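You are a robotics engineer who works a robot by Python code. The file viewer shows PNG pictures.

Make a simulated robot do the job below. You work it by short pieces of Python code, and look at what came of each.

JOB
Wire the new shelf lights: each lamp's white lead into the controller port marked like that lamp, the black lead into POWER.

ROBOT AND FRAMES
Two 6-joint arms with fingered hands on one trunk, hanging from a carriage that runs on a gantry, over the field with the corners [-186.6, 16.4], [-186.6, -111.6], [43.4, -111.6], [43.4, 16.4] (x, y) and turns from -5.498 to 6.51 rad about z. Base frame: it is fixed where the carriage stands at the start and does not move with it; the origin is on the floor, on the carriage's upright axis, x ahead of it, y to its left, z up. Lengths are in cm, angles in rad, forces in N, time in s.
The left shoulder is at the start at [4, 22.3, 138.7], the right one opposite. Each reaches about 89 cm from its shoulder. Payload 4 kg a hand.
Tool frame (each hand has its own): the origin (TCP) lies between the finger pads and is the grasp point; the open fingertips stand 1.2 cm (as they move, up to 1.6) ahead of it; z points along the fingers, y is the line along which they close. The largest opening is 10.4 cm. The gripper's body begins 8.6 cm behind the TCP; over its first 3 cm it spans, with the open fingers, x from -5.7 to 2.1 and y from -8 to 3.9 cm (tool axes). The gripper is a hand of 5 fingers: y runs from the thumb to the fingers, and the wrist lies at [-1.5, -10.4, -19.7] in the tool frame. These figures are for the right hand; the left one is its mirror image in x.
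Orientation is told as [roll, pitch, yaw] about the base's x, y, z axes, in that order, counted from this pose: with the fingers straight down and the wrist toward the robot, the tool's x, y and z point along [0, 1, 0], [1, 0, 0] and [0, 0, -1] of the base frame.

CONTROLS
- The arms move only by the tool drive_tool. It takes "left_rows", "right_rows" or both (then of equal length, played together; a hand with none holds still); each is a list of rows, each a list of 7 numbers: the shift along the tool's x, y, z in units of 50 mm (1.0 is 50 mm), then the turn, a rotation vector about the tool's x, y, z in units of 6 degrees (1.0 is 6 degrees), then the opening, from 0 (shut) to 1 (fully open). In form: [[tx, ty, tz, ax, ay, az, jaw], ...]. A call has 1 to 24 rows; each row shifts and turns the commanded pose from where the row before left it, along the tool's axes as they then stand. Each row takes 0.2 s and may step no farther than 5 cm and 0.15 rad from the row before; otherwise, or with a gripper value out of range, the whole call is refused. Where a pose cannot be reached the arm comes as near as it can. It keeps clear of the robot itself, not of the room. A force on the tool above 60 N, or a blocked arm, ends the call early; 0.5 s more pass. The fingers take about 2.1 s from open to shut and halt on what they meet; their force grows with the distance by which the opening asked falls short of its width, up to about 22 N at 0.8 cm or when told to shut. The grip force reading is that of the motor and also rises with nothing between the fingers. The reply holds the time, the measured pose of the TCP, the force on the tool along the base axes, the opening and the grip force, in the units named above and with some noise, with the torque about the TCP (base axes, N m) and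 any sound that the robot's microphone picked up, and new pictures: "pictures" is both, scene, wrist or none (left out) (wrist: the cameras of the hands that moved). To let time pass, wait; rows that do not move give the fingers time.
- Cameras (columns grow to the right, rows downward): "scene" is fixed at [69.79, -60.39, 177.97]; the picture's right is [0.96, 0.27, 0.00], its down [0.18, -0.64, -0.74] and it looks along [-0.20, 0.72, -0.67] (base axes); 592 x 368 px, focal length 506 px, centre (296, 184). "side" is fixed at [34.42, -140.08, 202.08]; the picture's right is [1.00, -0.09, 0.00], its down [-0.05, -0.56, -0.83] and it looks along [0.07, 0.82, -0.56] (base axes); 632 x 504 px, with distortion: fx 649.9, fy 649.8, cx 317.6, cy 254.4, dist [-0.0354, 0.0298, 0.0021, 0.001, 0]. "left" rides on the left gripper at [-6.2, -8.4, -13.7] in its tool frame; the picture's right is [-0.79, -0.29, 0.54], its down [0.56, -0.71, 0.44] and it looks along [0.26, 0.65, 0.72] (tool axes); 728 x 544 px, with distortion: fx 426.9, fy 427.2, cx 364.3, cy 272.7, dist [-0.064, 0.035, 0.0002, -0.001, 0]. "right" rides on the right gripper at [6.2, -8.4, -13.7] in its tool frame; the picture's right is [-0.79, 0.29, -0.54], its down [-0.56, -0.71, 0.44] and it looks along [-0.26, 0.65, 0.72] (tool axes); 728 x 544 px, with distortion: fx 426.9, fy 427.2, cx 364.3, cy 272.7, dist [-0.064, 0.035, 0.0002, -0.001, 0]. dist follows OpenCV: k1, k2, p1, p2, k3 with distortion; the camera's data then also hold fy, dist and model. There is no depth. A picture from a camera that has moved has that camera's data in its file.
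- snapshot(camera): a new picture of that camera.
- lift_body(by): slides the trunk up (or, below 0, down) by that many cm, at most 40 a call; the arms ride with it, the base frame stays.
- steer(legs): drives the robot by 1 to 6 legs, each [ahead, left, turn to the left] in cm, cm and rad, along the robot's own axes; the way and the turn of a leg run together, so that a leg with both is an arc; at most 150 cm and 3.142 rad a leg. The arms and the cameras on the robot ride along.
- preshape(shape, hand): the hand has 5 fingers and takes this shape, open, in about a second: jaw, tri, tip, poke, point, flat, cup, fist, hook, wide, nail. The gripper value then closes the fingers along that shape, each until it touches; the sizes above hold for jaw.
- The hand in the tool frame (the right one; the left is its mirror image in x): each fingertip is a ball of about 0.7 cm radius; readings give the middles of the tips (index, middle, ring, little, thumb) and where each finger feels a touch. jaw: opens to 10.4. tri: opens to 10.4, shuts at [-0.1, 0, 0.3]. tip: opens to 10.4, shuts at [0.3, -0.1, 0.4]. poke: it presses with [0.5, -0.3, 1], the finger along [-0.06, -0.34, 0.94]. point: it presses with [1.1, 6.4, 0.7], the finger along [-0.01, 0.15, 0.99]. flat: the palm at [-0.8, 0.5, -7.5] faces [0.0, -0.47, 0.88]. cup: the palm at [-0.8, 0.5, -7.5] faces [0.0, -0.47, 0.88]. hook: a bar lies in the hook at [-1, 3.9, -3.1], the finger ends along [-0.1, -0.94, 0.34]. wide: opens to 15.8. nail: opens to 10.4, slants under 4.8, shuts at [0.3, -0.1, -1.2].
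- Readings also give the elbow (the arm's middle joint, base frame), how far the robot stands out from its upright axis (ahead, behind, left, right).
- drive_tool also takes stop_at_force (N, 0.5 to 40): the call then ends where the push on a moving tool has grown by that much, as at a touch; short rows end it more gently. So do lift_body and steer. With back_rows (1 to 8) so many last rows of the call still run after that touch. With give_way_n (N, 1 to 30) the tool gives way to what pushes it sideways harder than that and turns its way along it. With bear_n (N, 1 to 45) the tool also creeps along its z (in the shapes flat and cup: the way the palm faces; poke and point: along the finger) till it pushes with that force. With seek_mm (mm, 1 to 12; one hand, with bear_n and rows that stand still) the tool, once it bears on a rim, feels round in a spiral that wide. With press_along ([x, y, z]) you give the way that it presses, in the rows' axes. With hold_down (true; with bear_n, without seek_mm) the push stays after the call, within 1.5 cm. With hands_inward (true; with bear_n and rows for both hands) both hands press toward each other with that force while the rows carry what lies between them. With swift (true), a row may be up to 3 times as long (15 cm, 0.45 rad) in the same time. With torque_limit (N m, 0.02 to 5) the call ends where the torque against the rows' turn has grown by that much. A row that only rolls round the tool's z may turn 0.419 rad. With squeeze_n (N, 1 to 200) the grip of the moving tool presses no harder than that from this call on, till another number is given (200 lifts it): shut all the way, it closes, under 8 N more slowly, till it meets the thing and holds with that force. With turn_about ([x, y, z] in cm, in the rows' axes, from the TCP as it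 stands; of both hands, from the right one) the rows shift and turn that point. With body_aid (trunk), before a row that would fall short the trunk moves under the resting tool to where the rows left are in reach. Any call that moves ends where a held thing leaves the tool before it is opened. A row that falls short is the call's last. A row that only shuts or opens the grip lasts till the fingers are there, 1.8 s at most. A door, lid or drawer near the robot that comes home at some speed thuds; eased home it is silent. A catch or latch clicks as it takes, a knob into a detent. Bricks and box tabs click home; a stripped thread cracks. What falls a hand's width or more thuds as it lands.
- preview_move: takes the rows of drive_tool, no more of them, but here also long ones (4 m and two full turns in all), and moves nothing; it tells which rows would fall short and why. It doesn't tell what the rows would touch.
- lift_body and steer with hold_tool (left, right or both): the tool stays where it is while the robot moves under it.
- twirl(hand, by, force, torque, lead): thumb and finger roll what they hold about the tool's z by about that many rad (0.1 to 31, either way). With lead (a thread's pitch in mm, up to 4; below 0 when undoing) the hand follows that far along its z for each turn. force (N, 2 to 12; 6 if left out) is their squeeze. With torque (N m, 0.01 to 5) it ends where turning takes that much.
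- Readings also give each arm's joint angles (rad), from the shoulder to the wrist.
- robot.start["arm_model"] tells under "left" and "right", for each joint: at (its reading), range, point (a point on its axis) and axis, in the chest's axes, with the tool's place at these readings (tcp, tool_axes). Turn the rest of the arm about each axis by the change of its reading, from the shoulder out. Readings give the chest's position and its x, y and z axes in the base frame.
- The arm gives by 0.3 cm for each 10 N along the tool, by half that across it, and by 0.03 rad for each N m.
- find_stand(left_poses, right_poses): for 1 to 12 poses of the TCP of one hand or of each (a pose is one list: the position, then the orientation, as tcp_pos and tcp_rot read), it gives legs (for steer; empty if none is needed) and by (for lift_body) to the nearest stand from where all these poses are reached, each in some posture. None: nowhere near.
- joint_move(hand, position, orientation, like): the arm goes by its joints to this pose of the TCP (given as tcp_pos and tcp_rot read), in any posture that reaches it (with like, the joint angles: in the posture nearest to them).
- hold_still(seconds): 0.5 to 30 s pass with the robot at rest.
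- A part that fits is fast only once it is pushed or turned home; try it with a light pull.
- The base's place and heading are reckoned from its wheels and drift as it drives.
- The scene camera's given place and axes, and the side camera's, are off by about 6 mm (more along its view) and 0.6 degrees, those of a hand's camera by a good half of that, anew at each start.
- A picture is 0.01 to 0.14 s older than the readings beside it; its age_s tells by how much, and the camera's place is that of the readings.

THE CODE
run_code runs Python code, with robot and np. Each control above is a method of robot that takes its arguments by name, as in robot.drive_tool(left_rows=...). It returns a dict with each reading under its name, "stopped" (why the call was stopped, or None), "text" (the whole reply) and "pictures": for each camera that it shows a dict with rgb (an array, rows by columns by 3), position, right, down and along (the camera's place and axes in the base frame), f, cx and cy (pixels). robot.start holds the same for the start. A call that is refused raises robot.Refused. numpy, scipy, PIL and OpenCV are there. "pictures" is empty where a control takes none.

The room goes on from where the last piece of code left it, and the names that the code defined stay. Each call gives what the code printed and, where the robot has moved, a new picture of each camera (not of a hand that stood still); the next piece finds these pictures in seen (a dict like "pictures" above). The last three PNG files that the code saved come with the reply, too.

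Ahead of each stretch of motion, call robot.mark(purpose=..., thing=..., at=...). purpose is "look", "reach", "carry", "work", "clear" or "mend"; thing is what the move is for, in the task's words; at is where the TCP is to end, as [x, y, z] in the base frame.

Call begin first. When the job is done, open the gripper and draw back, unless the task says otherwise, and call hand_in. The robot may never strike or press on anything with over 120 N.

Request:
begin()

```text
The code runs in /workdir/runs/start0.
t: 0.0
left_tcp_pos: [36.56, 33.69, 104.81]
left_tcp_rot: [0.002, 0.0, -0.001]
left_ft_force: [0.1, 0.0, -0.1]
left_moment: [0.02, 0.01, -0.05]
left_finger_gap: 10.35
left_finger_force: 0.2
left_shape: jaw
left_fingertips: [[-1.14, 5.79, 0.26], [1.09, 5.91, 0.44], [3.05, 5.85, 0.08], [5.51, 5.5, -1.77], [0.05, -5.92, 0.22]]
left_joint angles: [-0.363, 0.745, 0.0, 2.508, 0.377, -1.384, 0.59]
left_elbow: [-1.91, 45.66, 114.32]
right_tcp_pos: [59.25, -42.65, 103.72]
right_tcp_rot: [-0.002, 0.0, 0.001]
right_ft_force: [0.7, 0.3, 0.3]
right_moment: [-0.03, 0.0, 0.0]
right_finger_gap: 10.37
right_finger_force: 0.0
right_shape: jaw
right_fingertips: [[1.22, 5.82, 0.27], [-1.03, 5.82, 0.47], [-3.04, 5.95, 0.02], [-5.54, 5.51, -1.83], [-0.03, -5.85, 0.23]]
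right_joint angles: [0.438, 0.44, 0.0, 1.611, 0.436, -1.398, 0.017]
right_elbow: [19.88, -36.95, 111.6]
trunk travel left (down, up): [-64.0, 16.0]
robot x, y, heading: [0.14, 0.15, -0.004]
stands out: [66.8, 9.8, 53.6, 48.7]
chest position: [0.06, 0.06, 138.76]
chest axes: [[1.0, 0.0, 0.0], [0.0, 1.0, 0.0], [0.0, 0.0, 1.0]]
at 0 s; pictures: scene, right, left, side
```

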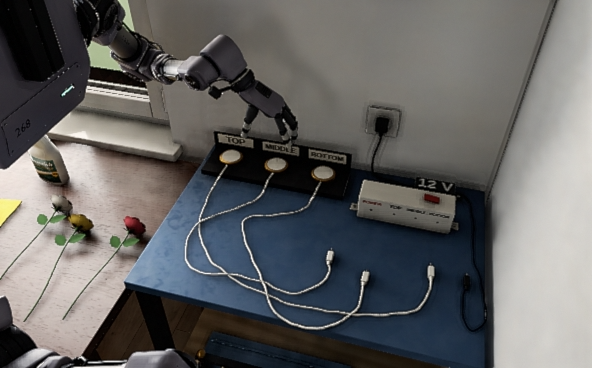

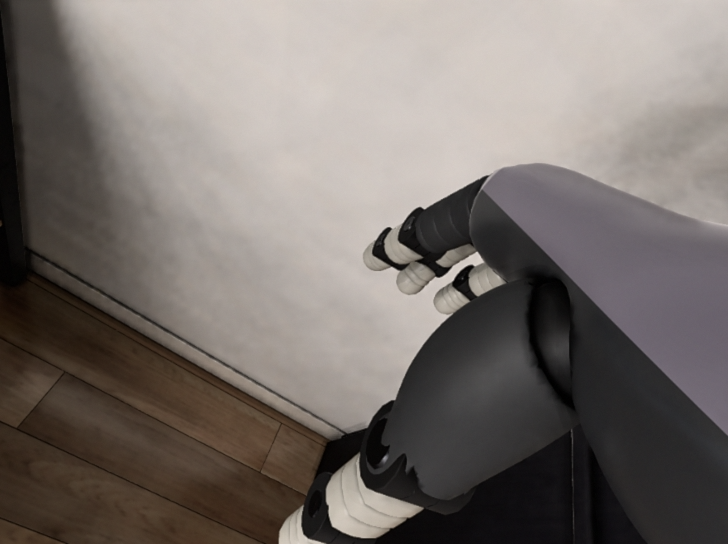

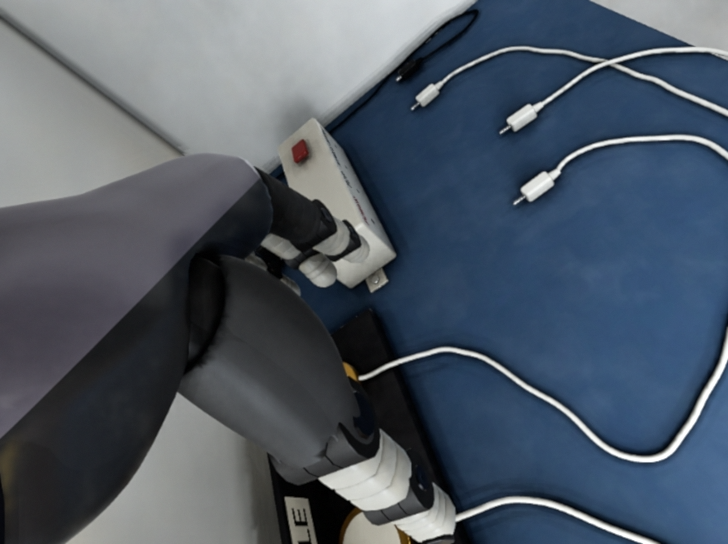

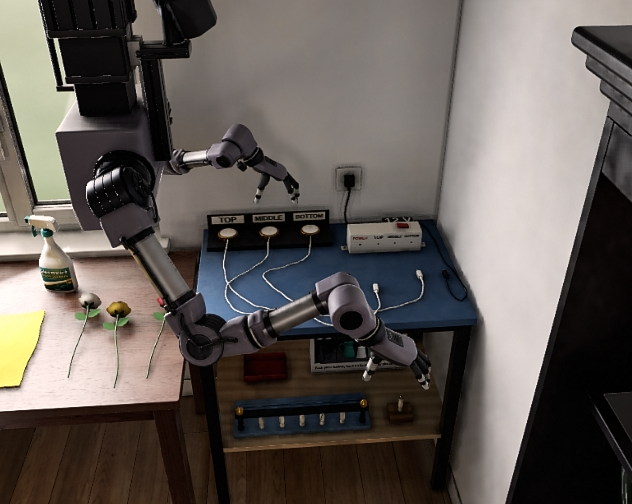

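```python
import cv2, numpy as np
from PIL import Image
print(robot.start.keys())
P=robot.start['pictures']
for k,v in P.items():
    print(k,{a:(b if a!='rgb' else b.shape) for a,b in v.items()})
def crop(pic,x0,y0,x1,y1,s,name):
    im=Image.fromarray(pic['rgb'][y0:y1,x0:x1]).resize((int((x1-x0)*s),int((y1-y0)*s)),Image.BICUBIC)
    im.save(name)
crop(P['scene'],160,100,510,350,4,'a.png')
crop(P['side'],190,160,490,350,4.5,'b.png')
print(robot.start['arm_model'])
```

```text
dict_keys(['stopped', 'text', 't', 'left_tcp_pos', 'left_tcp_rot', 'left_ft_force', 'left_moment', 'left_finger_gap', 'left_finger_force', 'left_shape', 'left_fingertips', 'left_joint angles', 'left_elbow', 'right_tcp_pos', 'right_tcp_rot', 'right_ft_force', 'right_moment', 'right_finger_gap', 'right_finger_force', 'right_shape', 'right_fingertips', 'right_joint angles', 'right_elbow', 'trunk travel left (down, up)', 'robot x, y, heading', 'stands out', 'chest position', 'chest axes', 'pictures', 'arm_model'])
scene {'position': array([ 69.79, -60.39, 177.97]), 'right': array([0.963 , 0.2693, 0.    ]), 'down': array([ 0.1804, -0.6449, -0.7427]), 'along': array([-0.2   ,  0.7152, -0.6696]), 'f': 505.5, 'cx': 296.0, 'cy': 184.0, 'age_s': 0.093, 'rgb': (368, 592, 3)}
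right {'position': array([ 50.78, -36.33, 117.43]), 'right': array([ 0.2902, -0.7888,  0.5418]), 'down': array([-0.7056, -0.5589, -0.4358]), 'along': array([ 0.6464, -0.2559, -0.7188]), 'f': 426.9, 'cx': 364.3, 'cy': 272.7, 'fy': 427.2, 'dist': array([-0.064 ,  0.035 ,  0.0002, -0.001 ,  0.    ]), 'model': 'radial', 'age_s': 0.021, 'rgb': (544, 728, 3)}
left {'position': array([ 27.95,  27.62, 118.38]), 'right': array([-0.2886, -0.7888, -0.5427]), 'down': array([-0.7063,  0.5581, -0.4355]), 'along': array([ 0.6465,  0.2577, -0.7182]), 'f': 426.9, 'cx': 364.3, 'cy': 272.7, 'fy': 427.2, 'dist': array([-0.064 ,  0.035 ,  0.0002, -0.001 ,  0.    ]), 'model': 'radial', 'age_s': 0.024, 'rgb': (544, 728, 3)}
side {'position': array([  34.42, -140.08,  202.08]), 'right': array([ 0.9964, -0.0851,  0.    ]), 'down': array([-0.0477, -0.5587, -0.828 ]), 'along': array([ 0.0705,  0.825 , -0.5607]), 'f': 649.9, 'cx': 317.6, 'cy': 254.4, 'fy': 649.8, 'dist': array([-0.0354,  0.0298,  0.0021,  0.001 ,  0.    ]), 'model': 'radial', 'age_s': 0.113, 'rgb': (504, 632, 3)}
{'left': {'at': [-0.36268, 0.74578, 0.0, 2.50839, 0.37682, -1.38474, 0.5901], 'range': [[-1.15192, 2.96706], [-0.40143, 2.56563], [0.0, 0.0], [0.03491, 2.51327], [-2.86234, 2.86234], [-2.00713, 2.00713], [-3.00197, 3.00197]], 'point': [[4.0, 15.24, 0.0], [4.0, 22.3, 0.0], [1.31, 29.3, -7.09], [-2.14, 45.65, -24.71], [7.22, 41.46, -23.41], [26.03, 35.17, -14.09], [29.34, 35.17, -18.49]], 'axis': [[0.0, -1.0, 0.0], [0.9349, 0.0, -0.3548], [0.0, 0.0, 0.0], [-0.2408, -0.7346, -0.6343], [-0.7634, 0.5469, -0.3436], [-0.4445, -0.8308, -0.335], [-0.6018, 0.0, 0.7986]], 'slides': [False, False, False, False, False, False, False], 'tcp': [36.48, 33.67, -33.82], 'tool_axes': [[0.0001, 1.0, 0.0001], [1.0, -0.0001, 0.0], [0.0, 0.0001,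 -1.0]]}, 'right': {'at': [0.43738, 0.43912, 0.0, 1.61024, 0.43546, -1.39818, 0.01676], 'range': [[-1.15192, 2.96706], [-0.40143, 2.56563], [0.0, 0.0], [0.03491, 2.51327], [-2.86234, 2.86234], [-2.00713, 2.00713], [-3.00197, 3.00197]], 'point': [[4.0, -15.23, 0.0], [4.0, -22.3, 0.0], [7.96, -26.69, -8.46], [19.93, -36.93, -26.93], [30.0, -38.05, -24.86], [48.78, -43.95, -15.23], [52.09, -43.96, -19.62]], 'axis': [[0.0, -1.0, 0.0], [-0.9059, 0.0, -0.4235], [0.0, 0.0, 0.0], [-0.1801, -0.9051, 0.3851], [0.8901, 0.0168, 0.4555], [0.0134, -0.9999, 0.0106], [0.6017, -0.0004, -0.7987]], 'slides': [False, False, False, False, False, False, False], 'tcp': [59.22, -42.46, -34.95], 'tool_axes': [[0.0, 1.0, -0.0005], [1.0, 0.0, -0.0001], [-0.0001, -0.0005, -1.0]]}}
at 0 s; pictures: a.png, b.png
```

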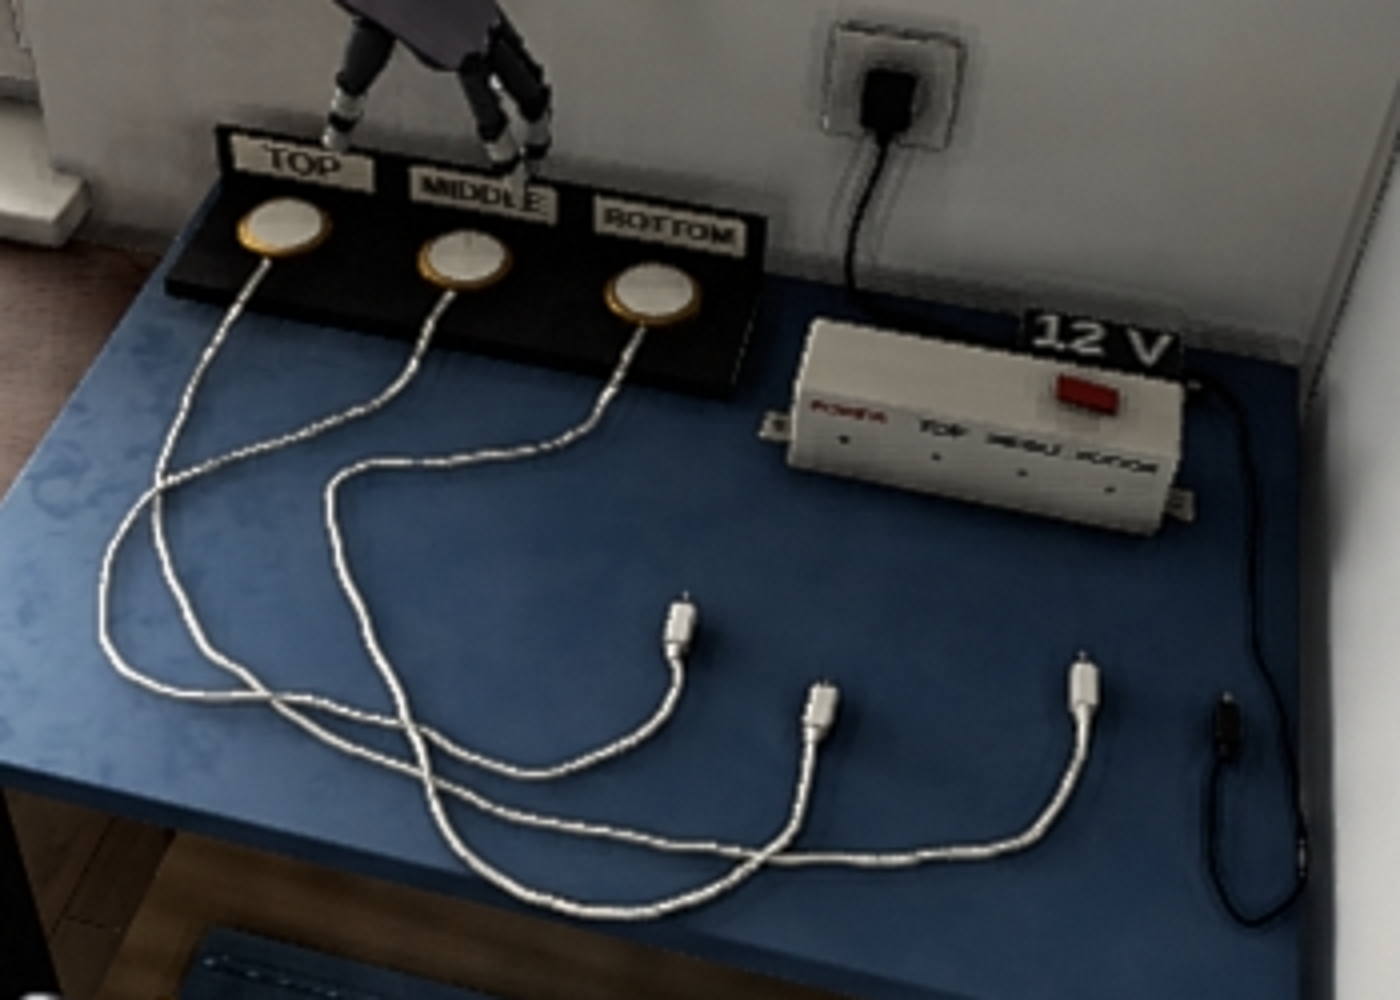

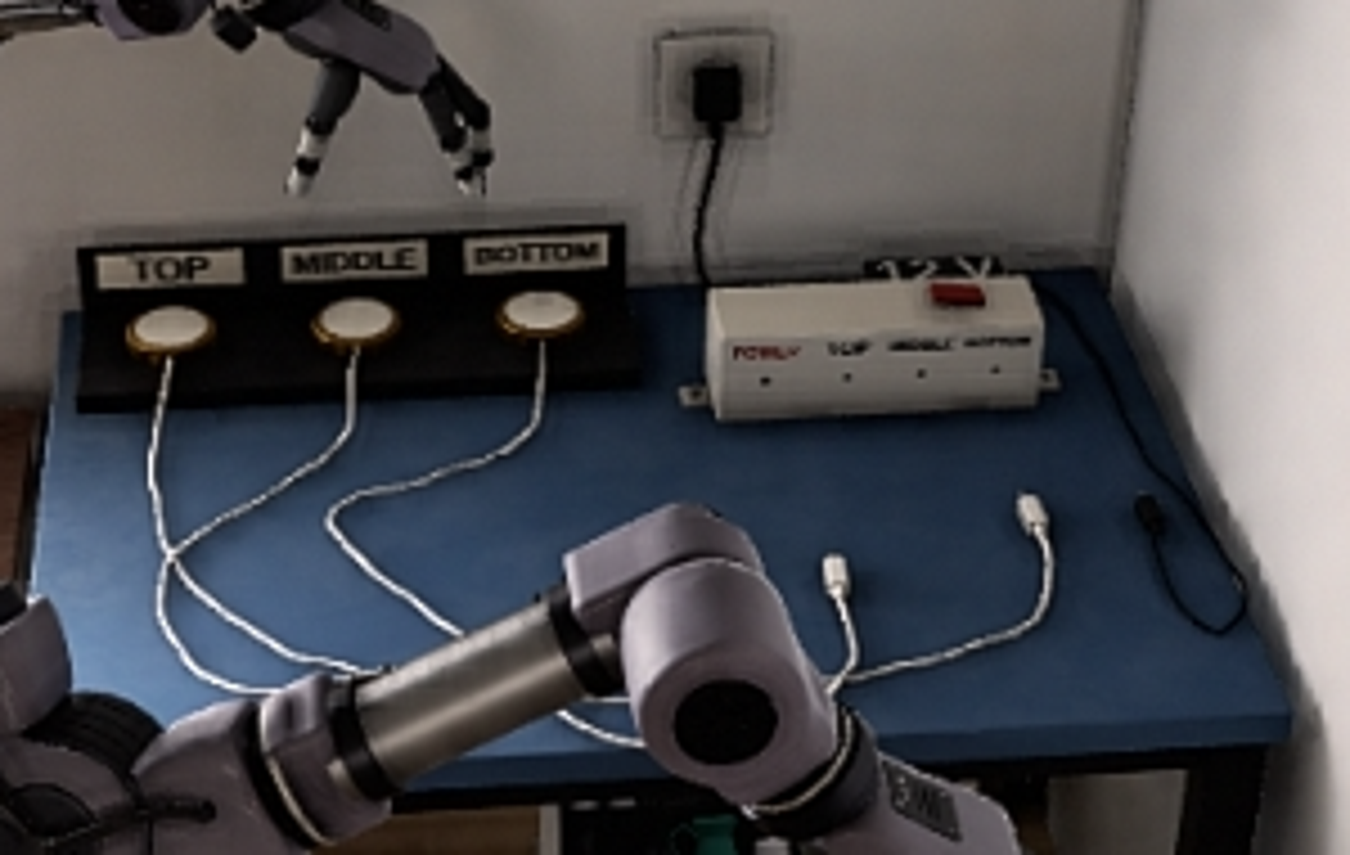

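```python
def avg(cam,n=8):
    ims=[]
    for i in range(n):
        r=robot.snapshot(camera=cam)
        p=r['pictures'][cam]; ims.append(p['rgb'].astype(np.float32))
    q=dict(p); q['rgb']=np.clip(np.mean(ims,0)+.5,0,255).astype(np.uint8); q['sd']=np.std(ims,0).mean()
    return q
A={c:avg(c) for c in ['scene','side','left']}
print({c:A[c]['sd'] for c in A})
def crop(pic,x0,y0,x1,y1,s,name,gamma=1.0,grid=0):
    a=pic['rgb'][y0:y1,x0:x1]
    a=(255*(a/255.)**gamma).astype(np.uint8)
    a=cv2.resize(a,None,fx=s,fy=s,interpolation=cv2.INTER_CUBIC)
    if grid:
        for x in range((x0//grid+1)*grid,x1,grid):
            X=int((x-x0+.5)*s); cv2.line(a,(X,0),(X,8),(255,255,0),1); cv2.putText(a,str(x),(X-12,20),0,0.4,(255,255,0),1)
        for y in range((y0//grid+1)*grid,y1,grid):
            Y=int((y-y0+.5)*s); cv2.line(a,(0,Y),(8,Y),(255,255,0),1); cv2.putText(a,str(y),(10,Y+4),0,0.4,(255,255,0),1)
    Image.fromarray(a).save(name)
crop(A['scene'],175,200,335,340,8,'a.png',0.8,10)
crop(A['scene'],320,165,500,340,7,'b.png',0.8,10)
crop(A['left'],260,0,728,320,3,'c.png',0.8,20)
```

```text
{'scene': np.float32(0.68664163), 'side': np.float32(0.69179195), 'left': np.float32(3.4158628)}
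at 0 s; pictures: a.png, b.png, c.png
```

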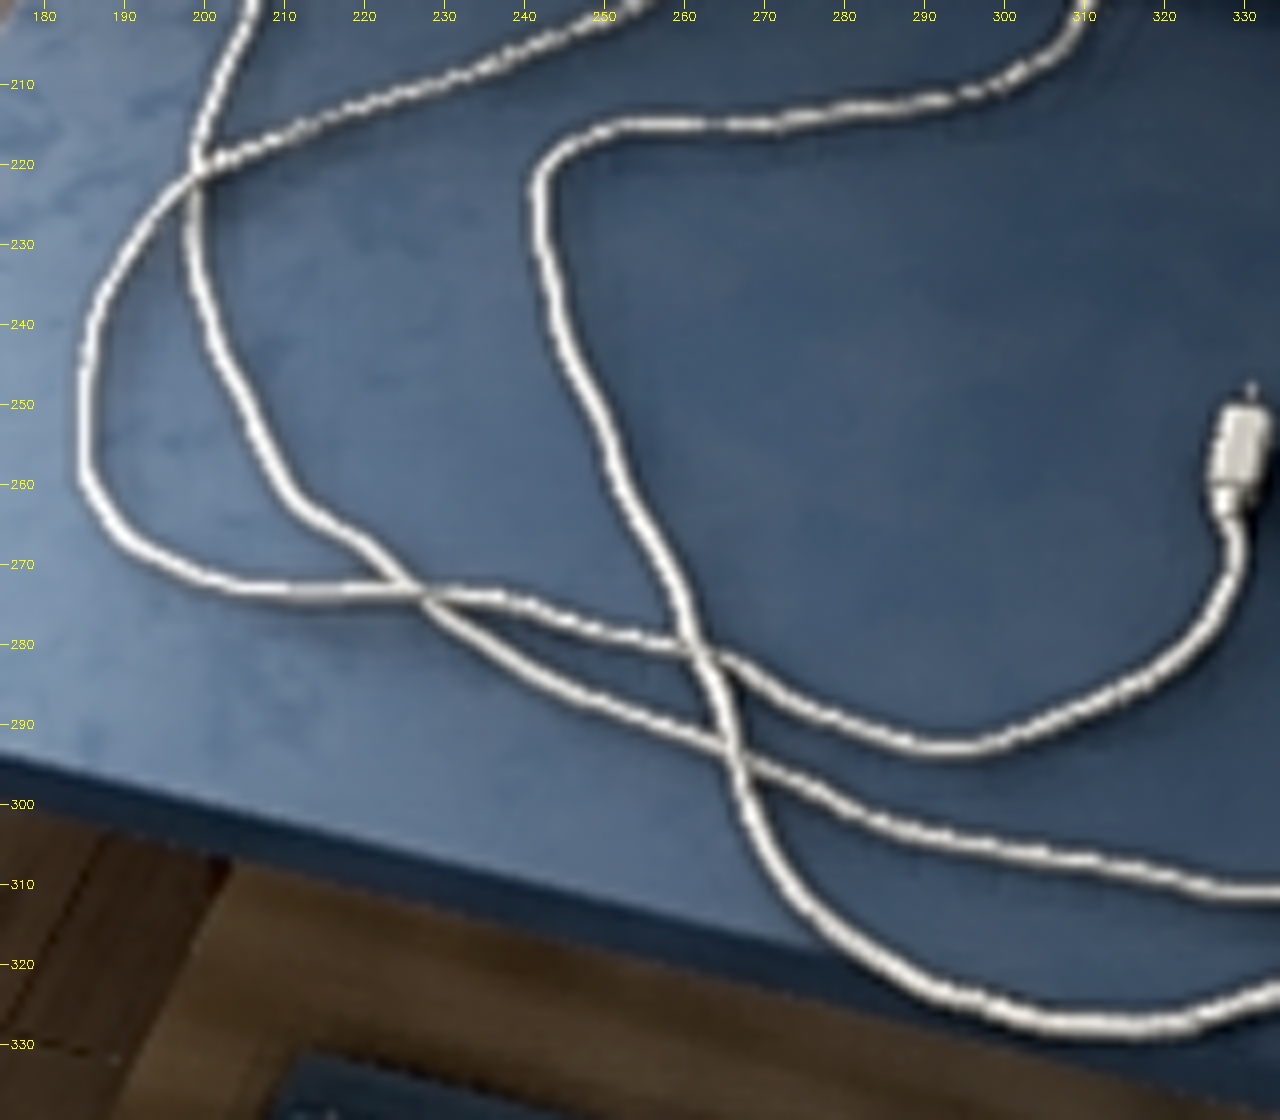

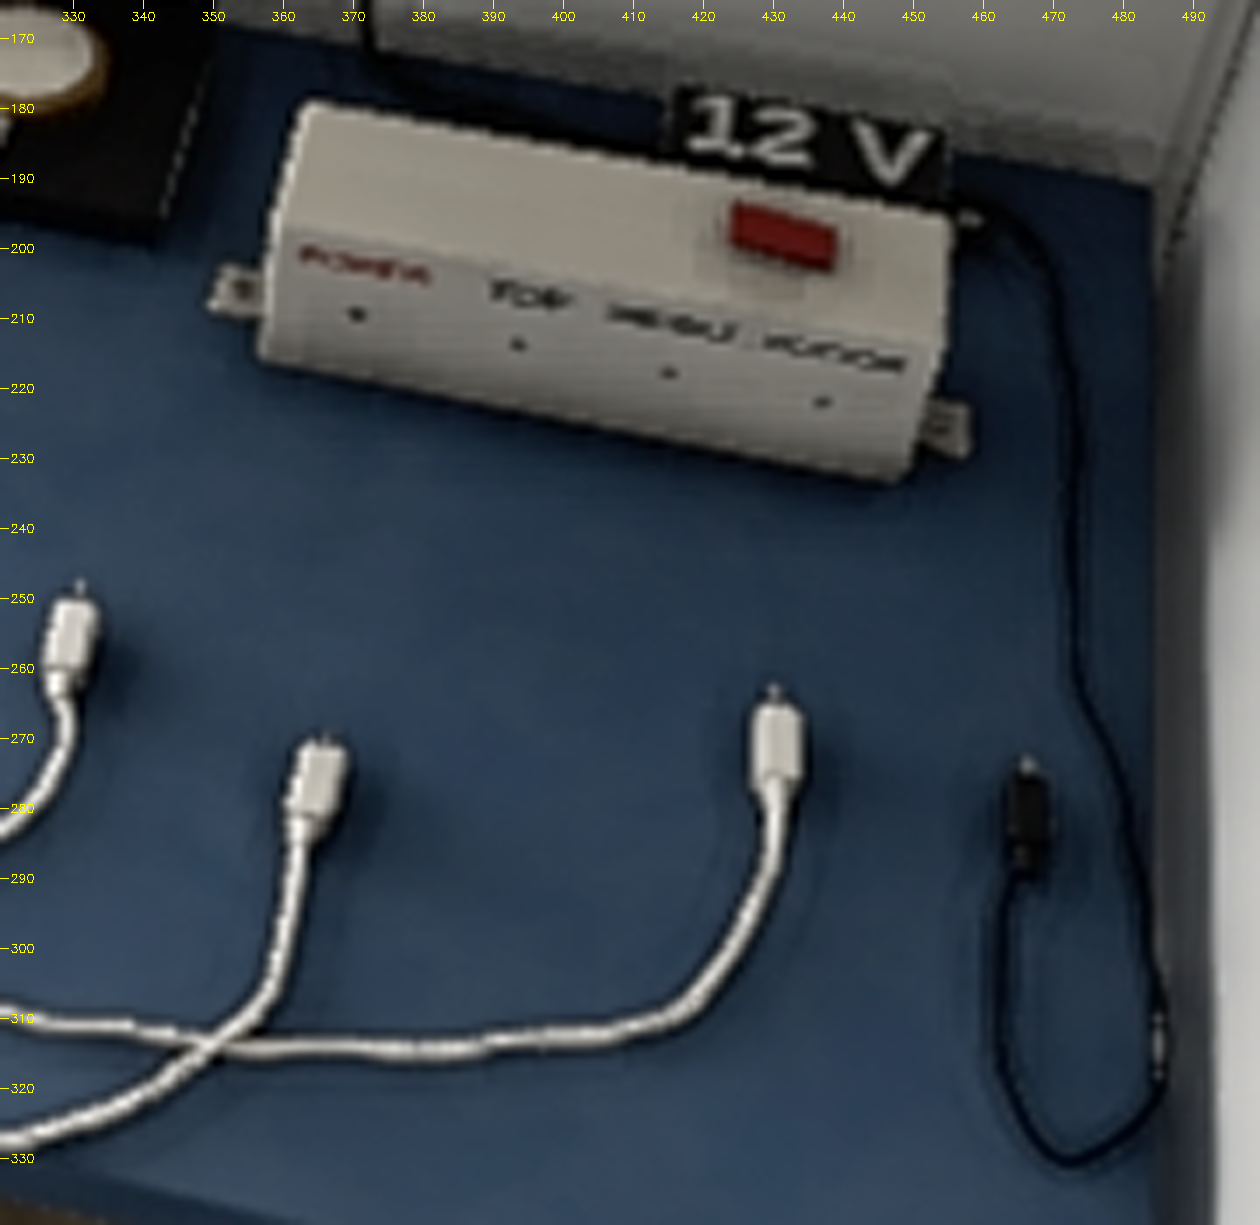

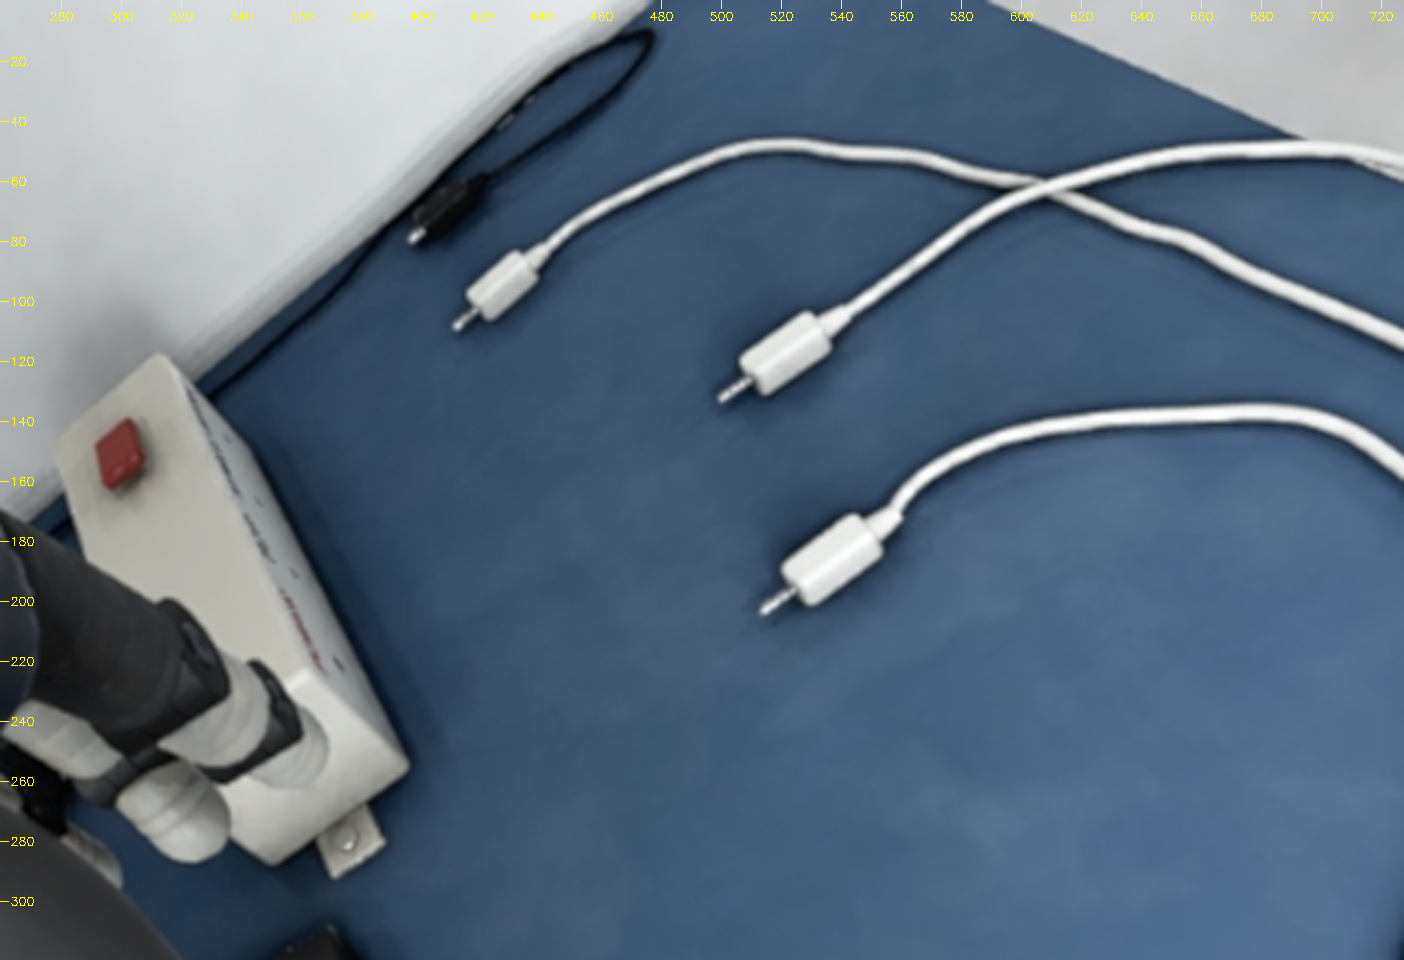

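```python
from scipy.spatial.transform import Rotation as Rot
from scipy.optimize import least_squares
np.set_printoptions(precision=2,suppress=True,linewidth=160)
def K(p): return np.array([[p['f'],0,p['cx']],[0,p.get('fy',p['f']),p['cy']],[0,0,1.]])
def Rc(p):
    M=np.array([p['right'],p['down'],p['along']],float); u,s,vt=np.linalg.svd(M); return u@vt
def ray(p,uv):
    n=cv2.undistortPoints(np.array([[uv]],float),K(p),np.array(p.get('dist',np.zeros(5)),float))[0,0]
    d=Rc(p).T@np.array([n[0],n[1],1.]); return np.array(p['position'],float),d/np.linalg.norm(d)
def proj(p,X):
    X=np.atleast_2d(np.array(X,float)); Y=(X-p['position'])@Rc(p).T
    uv,_=cv2.projectPoints(Y,np.zeros(3),np.zeros(3),K(p),np.array(p.get('dist',np.zeros(5)),float))
    return uv[:,0].squeeze()
def onz(p,uv,z):
    o,d=ray(p,uv); return o+d*(z-o[2])/d[2]
def tri(obs):
    M=np.zeros((3,3));b=np.zeros(3)
    for p,uv in obs:
        o,d=ray(p,uv); Q=np.eye(3)-np.outer(d,d); M+=Q;b+=Q@o
    X=np.linalg.solve(M,b)
    return X,[proj(p,X)-uv for p,uv in obs]
pts={'POWER':dict(scene=(370.6,209.5),side=(359.7,244.2),left=(372.5,220.8)),
'TOP':dict(scene=(393.5,213.7),side=(377.7,243.3),left=(357.8,190.8)),
'MIDDLE':dict(scene=(415.1,217.8),side=(394.2,242.6),left=(345.8,166.8)),
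'BOTTOM':dict(scene=(437,222),side=(410.6,241.7),left=(335.5,145.8)),
'screwL':dict(scene=(354.3,205.8),side=(344.2,247.3),left=(375.3,279.0)),
'red':dict(scene=(431.5,197.5),side=(402.3,224.5),left=(298.5,150.5)),
'plugM':dict(scene=(329.6,255.3),left=(536.8,186)),
'plugB':dict(scene=(364.8,276),side=(375,287.3),left=(521.2,117)),
'plugT':dict(scene=(430.6,270.7),side=(419,273.5),left=(426.8,94.7)),
'plugP':dict(scene=(466.3,280.5),side=(445,273.5),left=(408.3,69)),
'cross':dict(scene=(350,313.8),left=(609,62)),
}
for k,v in pts.items():
    X,e=tri([(A[c],uv) for c,uv in v.items()]); print(k,X,np.round(e,1).tolist())
crop(A['side'],330,205,480,335,8,'a.png',0.8,10)
crop(A['left'],260,100,420,300,6,'b.png',1.0,10)
crop(A['left'],385,45,570,215,7,'c.png',1.0,10)
```

```text
POWER [63.38 35.82 85.11] [[0.8, -3.5], [0.3, 1.6], [3.7, -0.1]]
TOP [69.34 35.85 85.13] [[0.8, -3.5], [0.3, 1.6], [3.3, -0.2]]
MIDDLE [74.86 35.89 85.11] [[0.7, -3.5], [0.4, 1.5], [3.4, -0.0]]
BOTTOM [80.36 35.91 85.12] [[0.6, -3.7], [0.5, 1.6], [3.1, -0.1]]
screwL [58.7  39.32 81.88] [[1.0, -3.2], [0.1, 1.5], [3.8, -0.2]]
red [77.9  39.56 89.69] [[0.6, -3.4], [0.3, 1.5], [3.1, -0.1]]
plugM [56.35 19.67 81.93] [[1.5, -1.0], [4.4, 1.2]]
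plugB [65.49 15.85 82.45] [[0.6, -3.1], [0.7, 1.5], [3.3, -0.1]]
plugT [80.34 21.79 82.4 ] [[0.7, -3.4], [0.5, 1.6], [2.7, -0.2]]
plugP [88.6  21.24 82.33] [[0.5, -3.7], [0.7, 1.4], [3.0, -0.0]]
cross [64.67  5.17 81.52] [[3.2, -2.0], [8.4, 1.2]]
at 0 s; pictures: a.png, b.png, c.png
```

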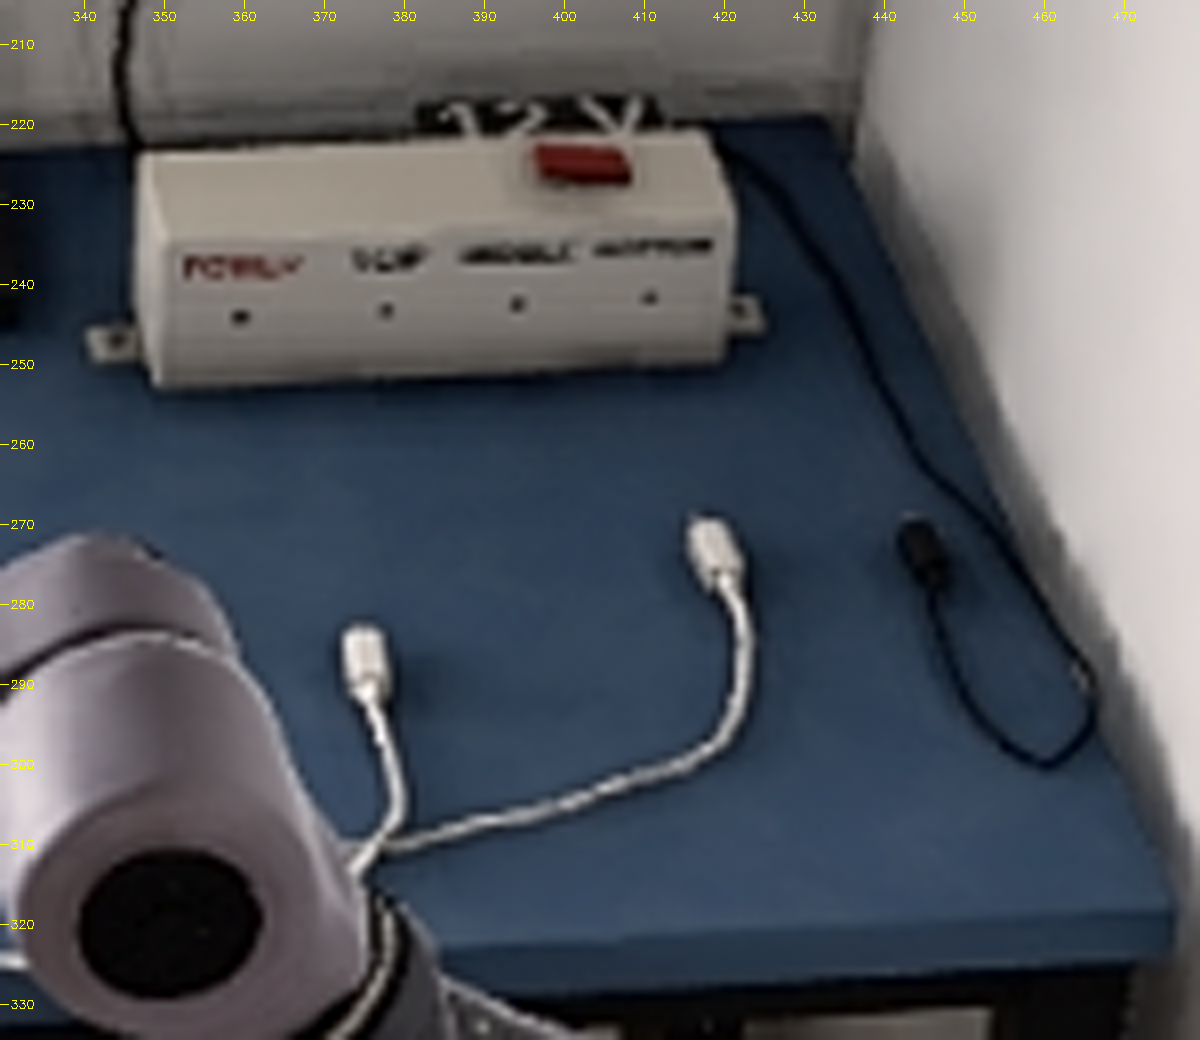

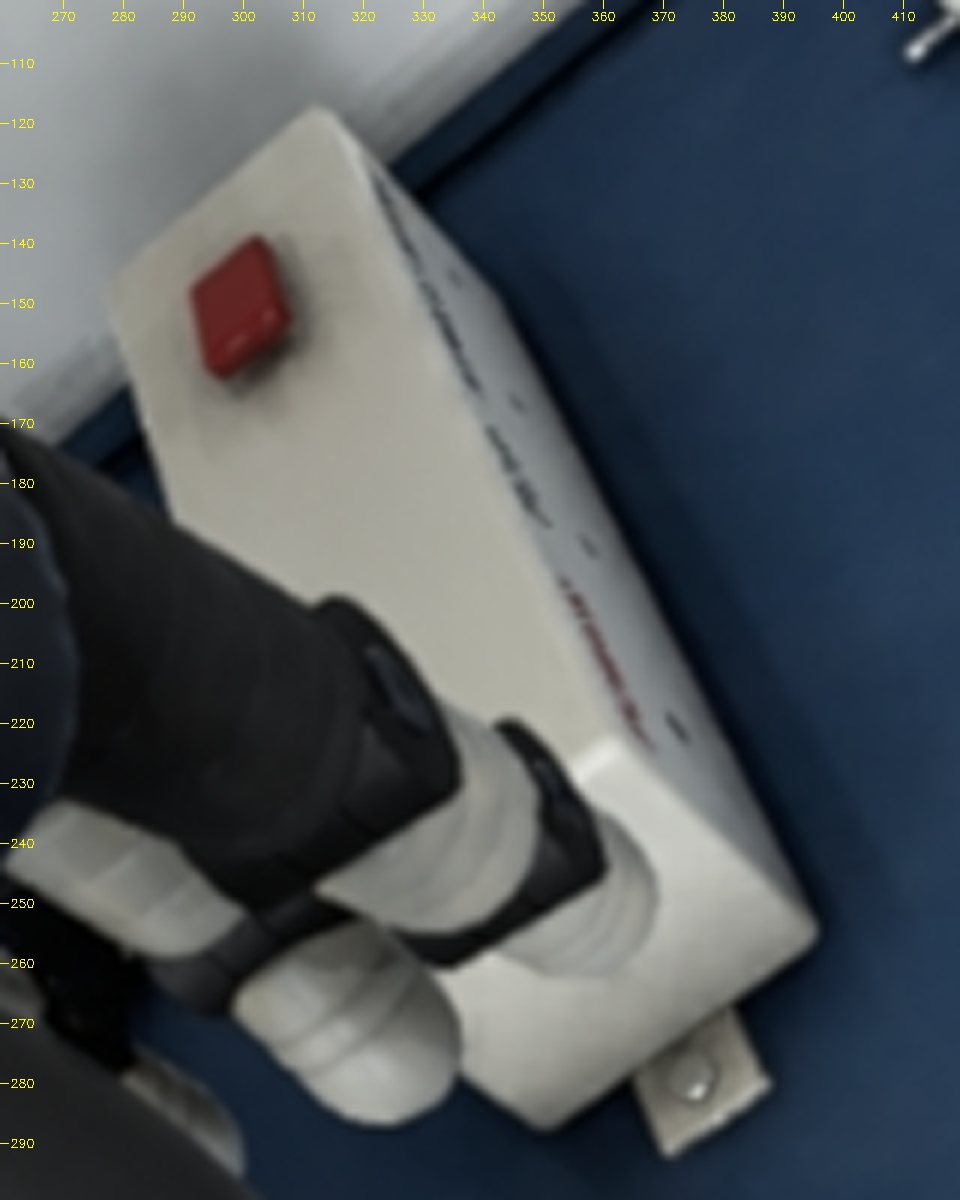

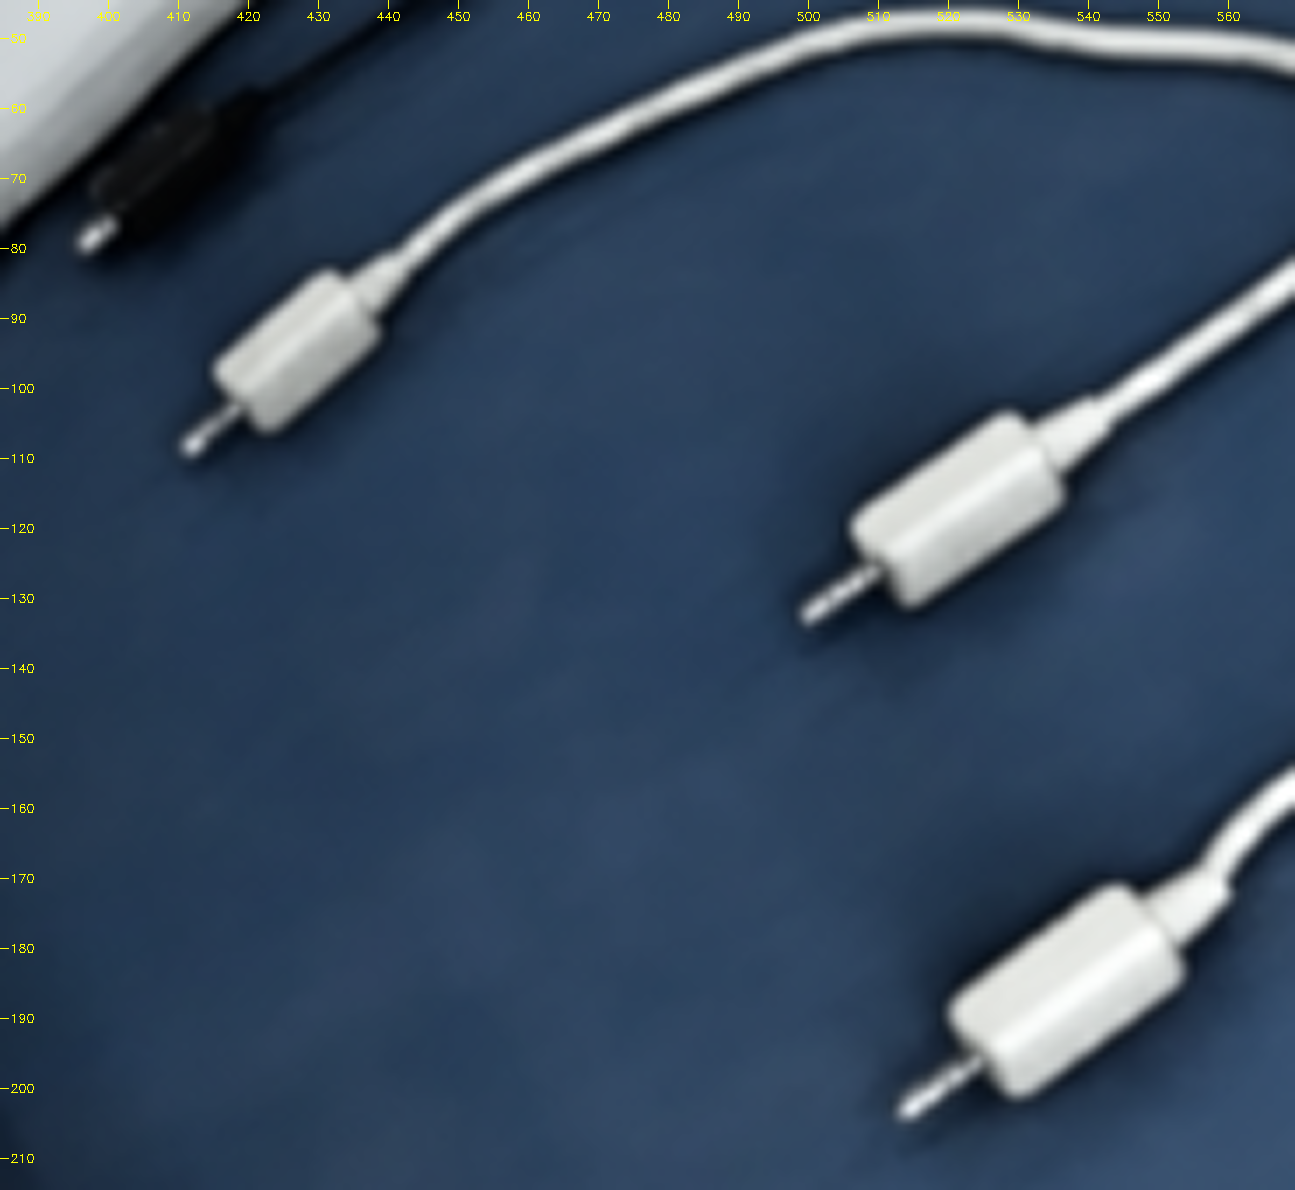

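```python
crop(A['side'],0,0,632,504,2,'a.png',0.8,20)
crop(A['scene'],0,0,592,368,2.3,'b.png',0.8,20)
zt=81.3
for n,c,uv in [('tbl back right','scene',(484,191)),('tbl back right','side',(433,219)),('tbl front right','side',(476,318.5)),('tbl front left','scene',(125,283)),('tbl back left','side',(204,229.5)),('wall/tbl','left',(476,0)),('wall/tbl','left',(324,126)),('tblfront','left',(590,0)),('tblfront','left',(695,46))]:
    print(n,c,onz(A[c],uv,zt))
print('socket',tri([(A['scene'],(382,125)),(A['side'],(349,180))]))
```

```text
tbl back right scene [92.63 54.27 81.3 ]
tbl back right side [93.03 56.82 81.3 ]
tbl front right side [92.5   0.77 81.3 ]
tbl front left scene [11.62 -1.35 81.3 ]
tbl back left side [11.09 56.63 81.3 ]
wall/tbl left [93.97  7.17 81.3 ]
wall/tbl left [93.95 37.64 81.3 ]
tblfront left [76.54  0.12 81.3 ]
tblfront left [60.5   0.05 81.3 ]
socket (array([ 61.75,  51.76, 100.47]), [array([-1.08, -2.32]), array([1.21, 1.62])])
at 0 s; pictures: a.png, b.png
```

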